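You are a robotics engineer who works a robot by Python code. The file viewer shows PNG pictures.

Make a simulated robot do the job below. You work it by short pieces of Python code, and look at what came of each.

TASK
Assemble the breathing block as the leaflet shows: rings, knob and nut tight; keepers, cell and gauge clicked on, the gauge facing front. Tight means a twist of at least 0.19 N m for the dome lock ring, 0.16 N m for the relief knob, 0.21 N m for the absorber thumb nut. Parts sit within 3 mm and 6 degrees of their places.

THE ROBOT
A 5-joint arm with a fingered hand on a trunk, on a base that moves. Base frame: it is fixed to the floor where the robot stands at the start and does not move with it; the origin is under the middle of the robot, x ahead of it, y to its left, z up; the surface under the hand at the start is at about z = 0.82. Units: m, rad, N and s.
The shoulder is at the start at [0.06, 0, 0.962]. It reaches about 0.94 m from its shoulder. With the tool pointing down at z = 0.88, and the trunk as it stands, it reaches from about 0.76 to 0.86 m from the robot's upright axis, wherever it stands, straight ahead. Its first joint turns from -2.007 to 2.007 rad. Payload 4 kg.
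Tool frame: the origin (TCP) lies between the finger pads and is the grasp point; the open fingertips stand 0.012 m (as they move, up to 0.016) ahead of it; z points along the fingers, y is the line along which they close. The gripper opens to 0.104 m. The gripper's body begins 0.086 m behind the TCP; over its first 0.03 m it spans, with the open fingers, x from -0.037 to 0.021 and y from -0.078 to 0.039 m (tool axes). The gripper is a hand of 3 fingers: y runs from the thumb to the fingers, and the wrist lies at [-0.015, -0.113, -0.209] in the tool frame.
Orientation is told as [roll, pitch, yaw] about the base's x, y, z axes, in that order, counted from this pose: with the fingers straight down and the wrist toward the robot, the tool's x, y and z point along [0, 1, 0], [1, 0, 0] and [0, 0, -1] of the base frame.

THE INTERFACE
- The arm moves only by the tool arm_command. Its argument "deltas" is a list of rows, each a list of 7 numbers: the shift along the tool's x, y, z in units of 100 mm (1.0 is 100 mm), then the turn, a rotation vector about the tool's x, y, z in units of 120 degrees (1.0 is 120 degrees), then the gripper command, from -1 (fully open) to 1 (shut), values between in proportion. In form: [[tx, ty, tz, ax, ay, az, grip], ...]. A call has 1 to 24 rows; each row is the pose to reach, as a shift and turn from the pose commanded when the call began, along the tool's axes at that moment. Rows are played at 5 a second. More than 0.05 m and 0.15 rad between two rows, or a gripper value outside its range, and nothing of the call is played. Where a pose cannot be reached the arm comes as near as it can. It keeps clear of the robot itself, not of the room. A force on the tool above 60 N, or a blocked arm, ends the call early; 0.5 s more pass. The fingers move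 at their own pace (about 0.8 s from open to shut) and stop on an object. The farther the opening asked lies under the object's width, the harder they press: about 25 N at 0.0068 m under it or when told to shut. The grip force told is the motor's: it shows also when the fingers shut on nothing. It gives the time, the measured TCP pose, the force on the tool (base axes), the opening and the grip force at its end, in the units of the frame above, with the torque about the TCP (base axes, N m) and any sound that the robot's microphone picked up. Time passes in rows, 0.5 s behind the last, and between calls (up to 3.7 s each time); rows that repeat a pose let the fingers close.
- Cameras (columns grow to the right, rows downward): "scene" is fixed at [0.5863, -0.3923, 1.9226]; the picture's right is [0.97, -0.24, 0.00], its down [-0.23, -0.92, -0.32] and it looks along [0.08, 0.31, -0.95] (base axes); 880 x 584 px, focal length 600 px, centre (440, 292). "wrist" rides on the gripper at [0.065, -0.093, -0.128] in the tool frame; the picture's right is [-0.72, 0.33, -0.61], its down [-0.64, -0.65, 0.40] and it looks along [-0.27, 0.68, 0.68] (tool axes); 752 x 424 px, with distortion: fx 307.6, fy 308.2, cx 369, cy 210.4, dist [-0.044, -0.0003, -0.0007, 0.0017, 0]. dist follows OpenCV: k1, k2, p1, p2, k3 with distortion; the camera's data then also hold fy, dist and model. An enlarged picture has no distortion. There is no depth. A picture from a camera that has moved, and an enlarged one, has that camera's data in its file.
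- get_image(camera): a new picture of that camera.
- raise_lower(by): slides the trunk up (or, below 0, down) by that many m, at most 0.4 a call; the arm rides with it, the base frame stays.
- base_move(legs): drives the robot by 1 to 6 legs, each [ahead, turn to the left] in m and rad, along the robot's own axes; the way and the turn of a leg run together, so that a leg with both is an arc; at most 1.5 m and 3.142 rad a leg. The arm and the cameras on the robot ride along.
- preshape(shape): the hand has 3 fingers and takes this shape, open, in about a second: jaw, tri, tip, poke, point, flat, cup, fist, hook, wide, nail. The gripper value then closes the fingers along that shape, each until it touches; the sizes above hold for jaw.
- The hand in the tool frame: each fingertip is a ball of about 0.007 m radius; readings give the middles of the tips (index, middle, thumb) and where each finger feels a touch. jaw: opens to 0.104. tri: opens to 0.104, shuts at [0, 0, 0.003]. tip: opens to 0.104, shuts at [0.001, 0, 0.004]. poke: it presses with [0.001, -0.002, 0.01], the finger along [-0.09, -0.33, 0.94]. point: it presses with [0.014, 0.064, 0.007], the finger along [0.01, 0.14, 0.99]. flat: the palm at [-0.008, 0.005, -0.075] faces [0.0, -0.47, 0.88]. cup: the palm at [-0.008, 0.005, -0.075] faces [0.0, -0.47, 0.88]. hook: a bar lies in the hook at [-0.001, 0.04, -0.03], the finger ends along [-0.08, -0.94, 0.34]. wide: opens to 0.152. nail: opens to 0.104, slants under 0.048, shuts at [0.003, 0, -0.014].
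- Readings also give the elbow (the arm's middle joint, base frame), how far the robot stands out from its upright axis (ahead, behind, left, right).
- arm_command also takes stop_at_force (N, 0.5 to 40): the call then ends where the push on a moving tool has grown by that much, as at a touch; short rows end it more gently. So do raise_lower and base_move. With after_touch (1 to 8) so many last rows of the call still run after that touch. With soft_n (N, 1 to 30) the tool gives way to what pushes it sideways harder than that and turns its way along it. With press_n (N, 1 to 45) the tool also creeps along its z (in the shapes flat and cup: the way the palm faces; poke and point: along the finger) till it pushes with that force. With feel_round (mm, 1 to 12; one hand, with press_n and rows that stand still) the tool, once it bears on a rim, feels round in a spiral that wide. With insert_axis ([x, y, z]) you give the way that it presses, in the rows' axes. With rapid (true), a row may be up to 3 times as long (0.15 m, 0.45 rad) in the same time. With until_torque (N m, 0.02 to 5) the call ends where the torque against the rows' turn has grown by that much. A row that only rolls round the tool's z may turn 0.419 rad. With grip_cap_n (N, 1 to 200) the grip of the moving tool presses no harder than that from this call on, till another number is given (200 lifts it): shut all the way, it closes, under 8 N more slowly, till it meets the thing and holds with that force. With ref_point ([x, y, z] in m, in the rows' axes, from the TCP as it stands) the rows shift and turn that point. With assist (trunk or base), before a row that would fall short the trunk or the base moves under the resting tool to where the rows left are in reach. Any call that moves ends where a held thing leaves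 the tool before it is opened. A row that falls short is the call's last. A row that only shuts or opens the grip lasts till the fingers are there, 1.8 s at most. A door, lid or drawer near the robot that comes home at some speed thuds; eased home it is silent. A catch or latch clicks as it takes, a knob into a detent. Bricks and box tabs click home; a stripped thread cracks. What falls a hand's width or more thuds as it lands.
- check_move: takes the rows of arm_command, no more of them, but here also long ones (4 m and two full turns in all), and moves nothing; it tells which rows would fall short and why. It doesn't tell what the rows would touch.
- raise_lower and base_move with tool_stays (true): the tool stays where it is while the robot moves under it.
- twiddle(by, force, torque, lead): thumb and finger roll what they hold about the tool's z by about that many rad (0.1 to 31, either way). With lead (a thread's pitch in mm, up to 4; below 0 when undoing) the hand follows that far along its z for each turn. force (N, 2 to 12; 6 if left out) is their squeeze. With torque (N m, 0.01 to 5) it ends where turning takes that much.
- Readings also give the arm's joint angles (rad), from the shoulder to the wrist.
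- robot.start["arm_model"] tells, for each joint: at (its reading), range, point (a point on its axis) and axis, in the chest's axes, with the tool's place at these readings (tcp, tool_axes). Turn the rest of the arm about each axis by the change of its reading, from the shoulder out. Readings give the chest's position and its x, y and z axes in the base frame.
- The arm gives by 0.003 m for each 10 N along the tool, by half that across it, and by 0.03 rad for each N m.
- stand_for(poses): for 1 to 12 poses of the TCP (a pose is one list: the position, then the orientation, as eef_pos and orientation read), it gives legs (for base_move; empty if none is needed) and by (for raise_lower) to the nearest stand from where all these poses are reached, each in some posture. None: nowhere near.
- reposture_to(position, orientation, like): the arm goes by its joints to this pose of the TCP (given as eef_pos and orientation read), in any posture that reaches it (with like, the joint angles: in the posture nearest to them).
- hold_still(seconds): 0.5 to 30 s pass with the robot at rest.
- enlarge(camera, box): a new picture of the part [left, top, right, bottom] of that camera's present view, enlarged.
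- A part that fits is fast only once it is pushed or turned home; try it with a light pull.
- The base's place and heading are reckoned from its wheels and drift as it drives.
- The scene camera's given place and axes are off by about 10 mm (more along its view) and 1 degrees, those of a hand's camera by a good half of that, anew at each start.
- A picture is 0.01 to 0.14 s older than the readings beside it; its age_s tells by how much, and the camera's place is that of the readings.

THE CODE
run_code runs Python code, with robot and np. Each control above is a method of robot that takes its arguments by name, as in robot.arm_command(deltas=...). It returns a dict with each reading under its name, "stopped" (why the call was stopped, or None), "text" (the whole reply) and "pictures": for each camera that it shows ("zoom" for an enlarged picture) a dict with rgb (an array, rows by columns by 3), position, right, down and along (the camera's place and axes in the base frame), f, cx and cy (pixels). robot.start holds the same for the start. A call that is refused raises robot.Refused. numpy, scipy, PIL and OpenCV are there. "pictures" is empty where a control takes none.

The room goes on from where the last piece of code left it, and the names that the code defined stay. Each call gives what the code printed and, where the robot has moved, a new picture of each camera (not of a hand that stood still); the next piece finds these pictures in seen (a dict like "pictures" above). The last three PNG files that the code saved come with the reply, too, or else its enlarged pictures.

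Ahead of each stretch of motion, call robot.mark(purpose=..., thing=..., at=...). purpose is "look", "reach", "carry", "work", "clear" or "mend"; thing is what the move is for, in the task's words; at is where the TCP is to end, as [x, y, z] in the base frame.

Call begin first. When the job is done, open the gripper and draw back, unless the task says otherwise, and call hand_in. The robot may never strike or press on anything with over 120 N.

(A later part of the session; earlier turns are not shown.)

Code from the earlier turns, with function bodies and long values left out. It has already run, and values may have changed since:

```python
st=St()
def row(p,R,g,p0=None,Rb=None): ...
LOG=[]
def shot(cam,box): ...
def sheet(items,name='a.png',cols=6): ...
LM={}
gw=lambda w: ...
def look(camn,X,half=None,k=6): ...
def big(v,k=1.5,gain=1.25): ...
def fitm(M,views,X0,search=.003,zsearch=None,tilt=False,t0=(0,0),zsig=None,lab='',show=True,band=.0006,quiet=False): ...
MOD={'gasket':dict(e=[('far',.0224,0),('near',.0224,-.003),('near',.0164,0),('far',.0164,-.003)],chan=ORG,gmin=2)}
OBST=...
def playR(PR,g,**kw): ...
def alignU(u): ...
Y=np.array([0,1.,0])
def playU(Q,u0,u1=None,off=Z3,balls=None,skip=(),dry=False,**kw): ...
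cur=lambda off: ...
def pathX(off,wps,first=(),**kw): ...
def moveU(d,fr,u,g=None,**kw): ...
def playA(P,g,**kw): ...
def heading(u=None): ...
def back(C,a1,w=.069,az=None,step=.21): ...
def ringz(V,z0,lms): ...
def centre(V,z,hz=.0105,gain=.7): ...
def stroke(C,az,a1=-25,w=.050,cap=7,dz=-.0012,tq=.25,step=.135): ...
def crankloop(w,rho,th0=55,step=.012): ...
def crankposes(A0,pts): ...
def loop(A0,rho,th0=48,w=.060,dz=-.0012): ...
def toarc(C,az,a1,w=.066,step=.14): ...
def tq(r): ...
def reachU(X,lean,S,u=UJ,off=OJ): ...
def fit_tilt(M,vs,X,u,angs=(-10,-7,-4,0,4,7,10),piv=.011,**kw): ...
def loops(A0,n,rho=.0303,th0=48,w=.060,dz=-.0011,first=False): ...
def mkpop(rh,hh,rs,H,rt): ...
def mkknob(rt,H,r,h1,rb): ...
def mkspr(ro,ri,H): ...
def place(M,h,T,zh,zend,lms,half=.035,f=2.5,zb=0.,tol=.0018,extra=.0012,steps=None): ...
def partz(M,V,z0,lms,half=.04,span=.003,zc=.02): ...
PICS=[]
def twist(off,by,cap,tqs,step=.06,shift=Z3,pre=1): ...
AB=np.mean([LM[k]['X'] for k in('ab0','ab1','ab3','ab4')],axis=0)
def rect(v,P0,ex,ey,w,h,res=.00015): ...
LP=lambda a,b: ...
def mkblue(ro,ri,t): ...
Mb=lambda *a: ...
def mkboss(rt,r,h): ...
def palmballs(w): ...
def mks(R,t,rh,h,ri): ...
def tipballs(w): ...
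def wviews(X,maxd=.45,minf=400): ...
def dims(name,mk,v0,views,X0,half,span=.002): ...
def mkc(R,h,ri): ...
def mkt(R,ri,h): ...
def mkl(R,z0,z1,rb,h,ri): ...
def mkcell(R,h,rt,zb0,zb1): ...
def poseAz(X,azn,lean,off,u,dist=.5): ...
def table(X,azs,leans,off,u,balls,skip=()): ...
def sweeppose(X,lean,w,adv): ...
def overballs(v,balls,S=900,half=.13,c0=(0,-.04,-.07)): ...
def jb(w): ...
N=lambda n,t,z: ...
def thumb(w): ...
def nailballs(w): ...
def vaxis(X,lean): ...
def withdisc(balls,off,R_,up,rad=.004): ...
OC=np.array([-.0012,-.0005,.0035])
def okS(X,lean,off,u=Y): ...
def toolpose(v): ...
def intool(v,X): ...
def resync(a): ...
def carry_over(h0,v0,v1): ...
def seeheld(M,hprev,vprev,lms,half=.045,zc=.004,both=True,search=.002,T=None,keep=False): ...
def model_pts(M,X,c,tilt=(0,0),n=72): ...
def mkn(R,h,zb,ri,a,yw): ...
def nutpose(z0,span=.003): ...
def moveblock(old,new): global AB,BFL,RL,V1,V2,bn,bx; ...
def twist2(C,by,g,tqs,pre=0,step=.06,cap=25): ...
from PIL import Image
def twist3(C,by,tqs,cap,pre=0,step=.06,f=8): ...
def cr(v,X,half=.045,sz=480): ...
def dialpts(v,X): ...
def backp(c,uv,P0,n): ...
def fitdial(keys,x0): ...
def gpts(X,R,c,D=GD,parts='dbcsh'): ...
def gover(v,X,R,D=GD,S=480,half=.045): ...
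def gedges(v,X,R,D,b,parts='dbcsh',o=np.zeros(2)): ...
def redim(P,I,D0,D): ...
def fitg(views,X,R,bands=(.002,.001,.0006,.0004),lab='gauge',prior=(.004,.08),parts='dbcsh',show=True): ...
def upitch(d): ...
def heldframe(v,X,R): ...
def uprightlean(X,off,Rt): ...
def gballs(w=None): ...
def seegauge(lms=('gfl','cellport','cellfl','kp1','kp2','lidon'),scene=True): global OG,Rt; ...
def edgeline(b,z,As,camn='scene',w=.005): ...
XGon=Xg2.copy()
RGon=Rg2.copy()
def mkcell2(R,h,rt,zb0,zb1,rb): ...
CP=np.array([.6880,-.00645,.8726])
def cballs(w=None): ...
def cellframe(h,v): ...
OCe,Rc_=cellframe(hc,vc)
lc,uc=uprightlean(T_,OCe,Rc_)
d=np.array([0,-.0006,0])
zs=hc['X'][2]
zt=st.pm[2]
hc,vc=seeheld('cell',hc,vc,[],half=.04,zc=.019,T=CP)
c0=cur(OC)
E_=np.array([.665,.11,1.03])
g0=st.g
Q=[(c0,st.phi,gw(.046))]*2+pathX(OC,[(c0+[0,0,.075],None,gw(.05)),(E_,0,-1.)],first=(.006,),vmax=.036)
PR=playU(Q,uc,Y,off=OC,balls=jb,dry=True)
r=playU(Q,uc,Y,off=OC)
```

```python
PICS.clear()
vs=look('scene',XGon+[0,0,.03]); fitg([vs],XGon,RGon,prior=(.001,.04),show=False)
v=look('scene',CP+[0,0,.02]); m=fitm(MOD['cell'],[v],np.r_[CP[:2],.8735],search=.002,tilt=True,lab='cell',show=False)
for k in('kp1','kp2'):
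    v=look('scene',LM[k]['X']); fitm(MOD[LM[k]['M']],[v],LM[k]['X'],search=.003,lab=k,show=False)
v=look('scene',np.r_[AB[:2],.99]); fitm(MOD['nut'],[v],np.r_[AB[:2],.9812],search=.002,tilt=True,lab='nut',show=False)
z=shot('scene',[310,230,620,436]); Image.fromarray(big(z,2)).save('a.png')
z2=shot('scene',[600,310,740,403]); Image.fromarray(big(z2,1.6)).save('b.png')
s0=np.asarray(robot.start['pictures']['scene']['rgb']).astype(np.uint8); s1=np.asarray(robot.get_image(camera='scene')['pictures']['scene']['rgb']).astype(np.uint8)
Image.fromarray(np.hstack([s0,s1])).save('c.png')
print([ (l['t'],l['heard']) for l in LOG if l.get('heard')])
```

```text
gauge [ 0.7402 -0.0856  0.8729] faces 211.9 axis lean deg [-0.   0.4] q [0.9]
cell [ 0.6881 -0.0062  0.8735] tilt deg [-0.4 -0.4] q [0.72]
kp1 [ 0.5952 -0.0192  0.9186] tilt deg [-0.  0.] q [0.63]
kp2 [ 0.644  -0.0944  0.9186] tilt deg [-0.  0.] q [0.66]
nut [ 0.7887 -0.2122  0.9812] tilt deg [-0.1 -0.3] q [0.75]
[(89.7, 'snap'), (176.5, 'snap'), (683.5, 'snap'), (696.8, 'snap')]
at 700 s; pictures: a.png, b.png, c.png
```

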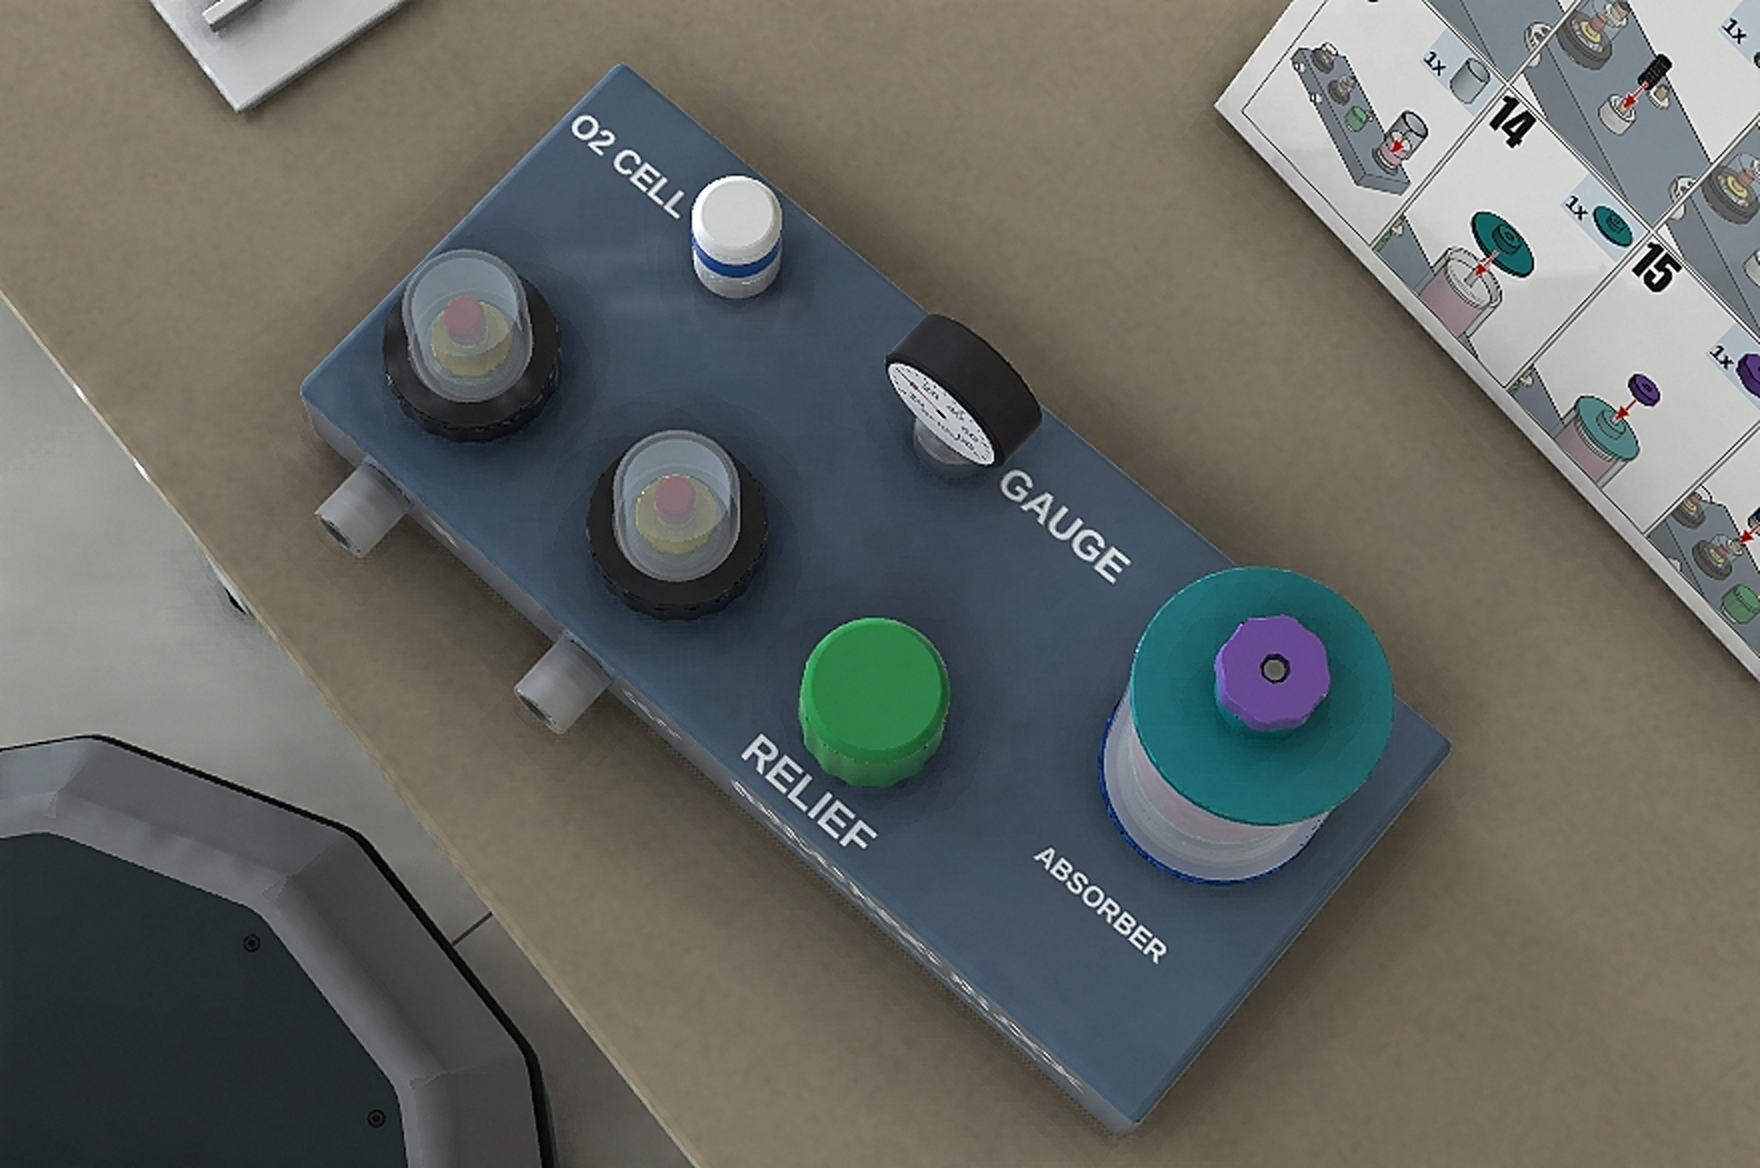

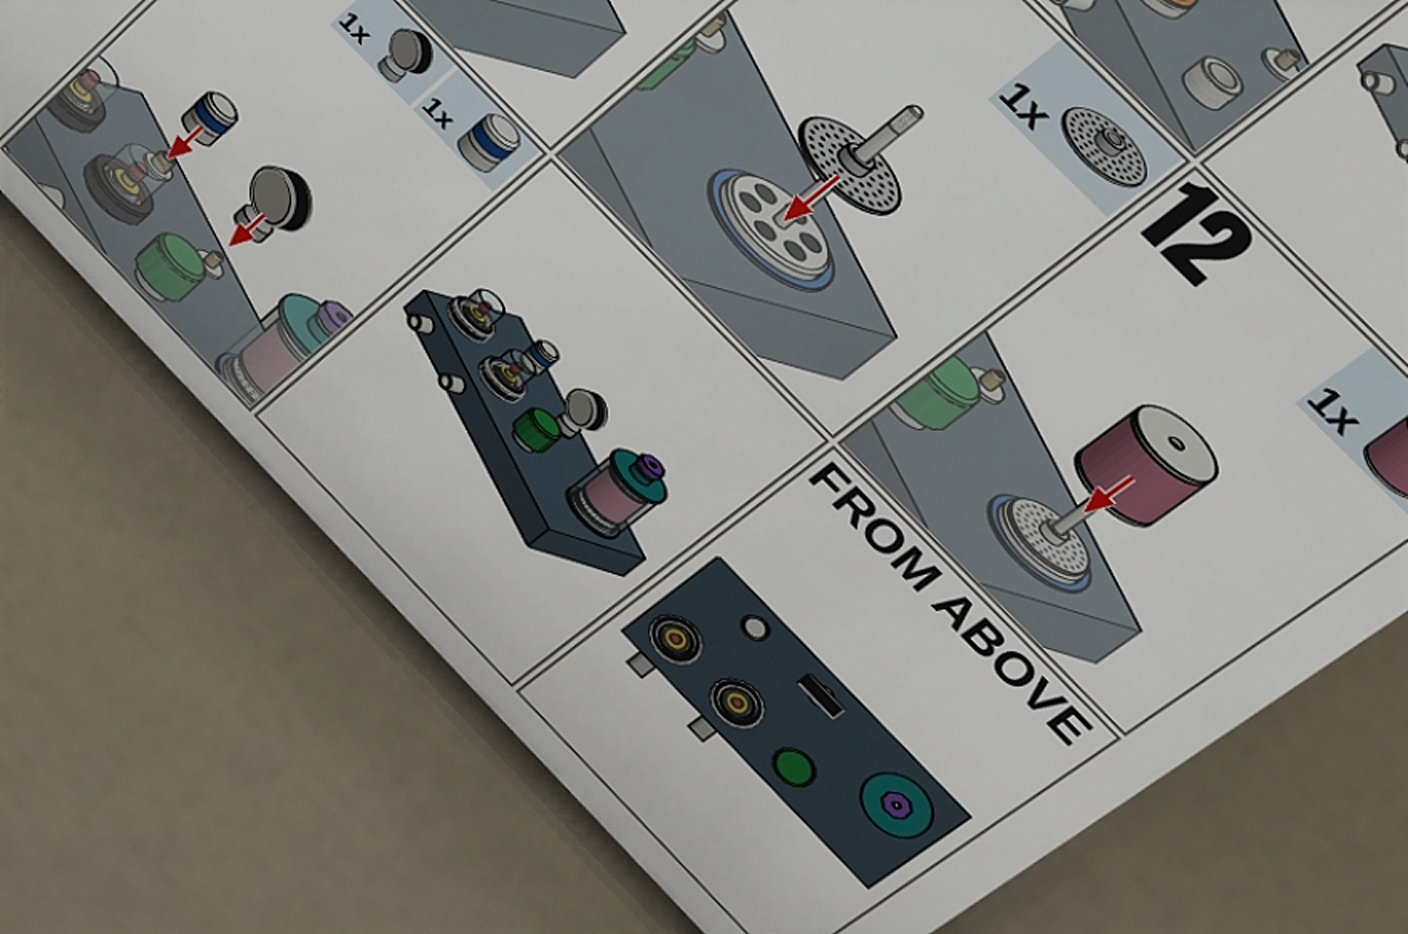

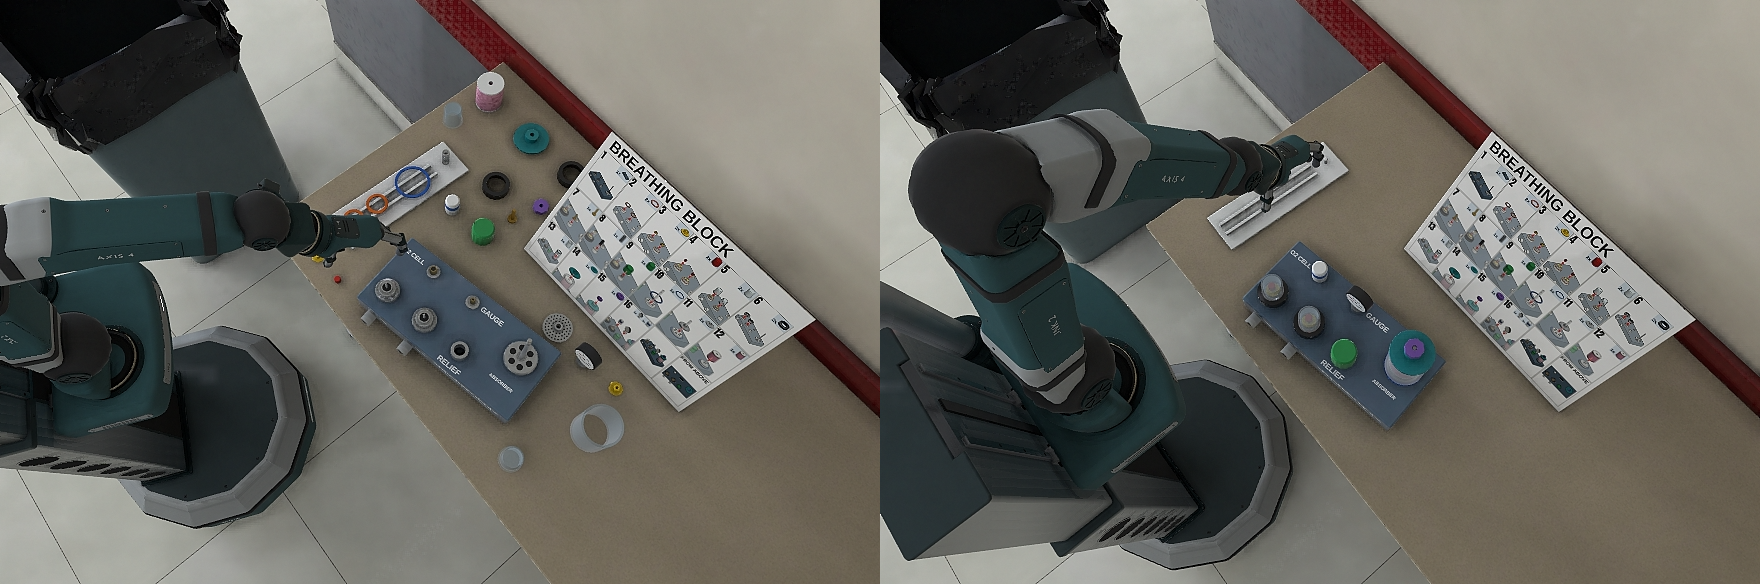

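Request:
hand_in()

```text
Handed in.
```

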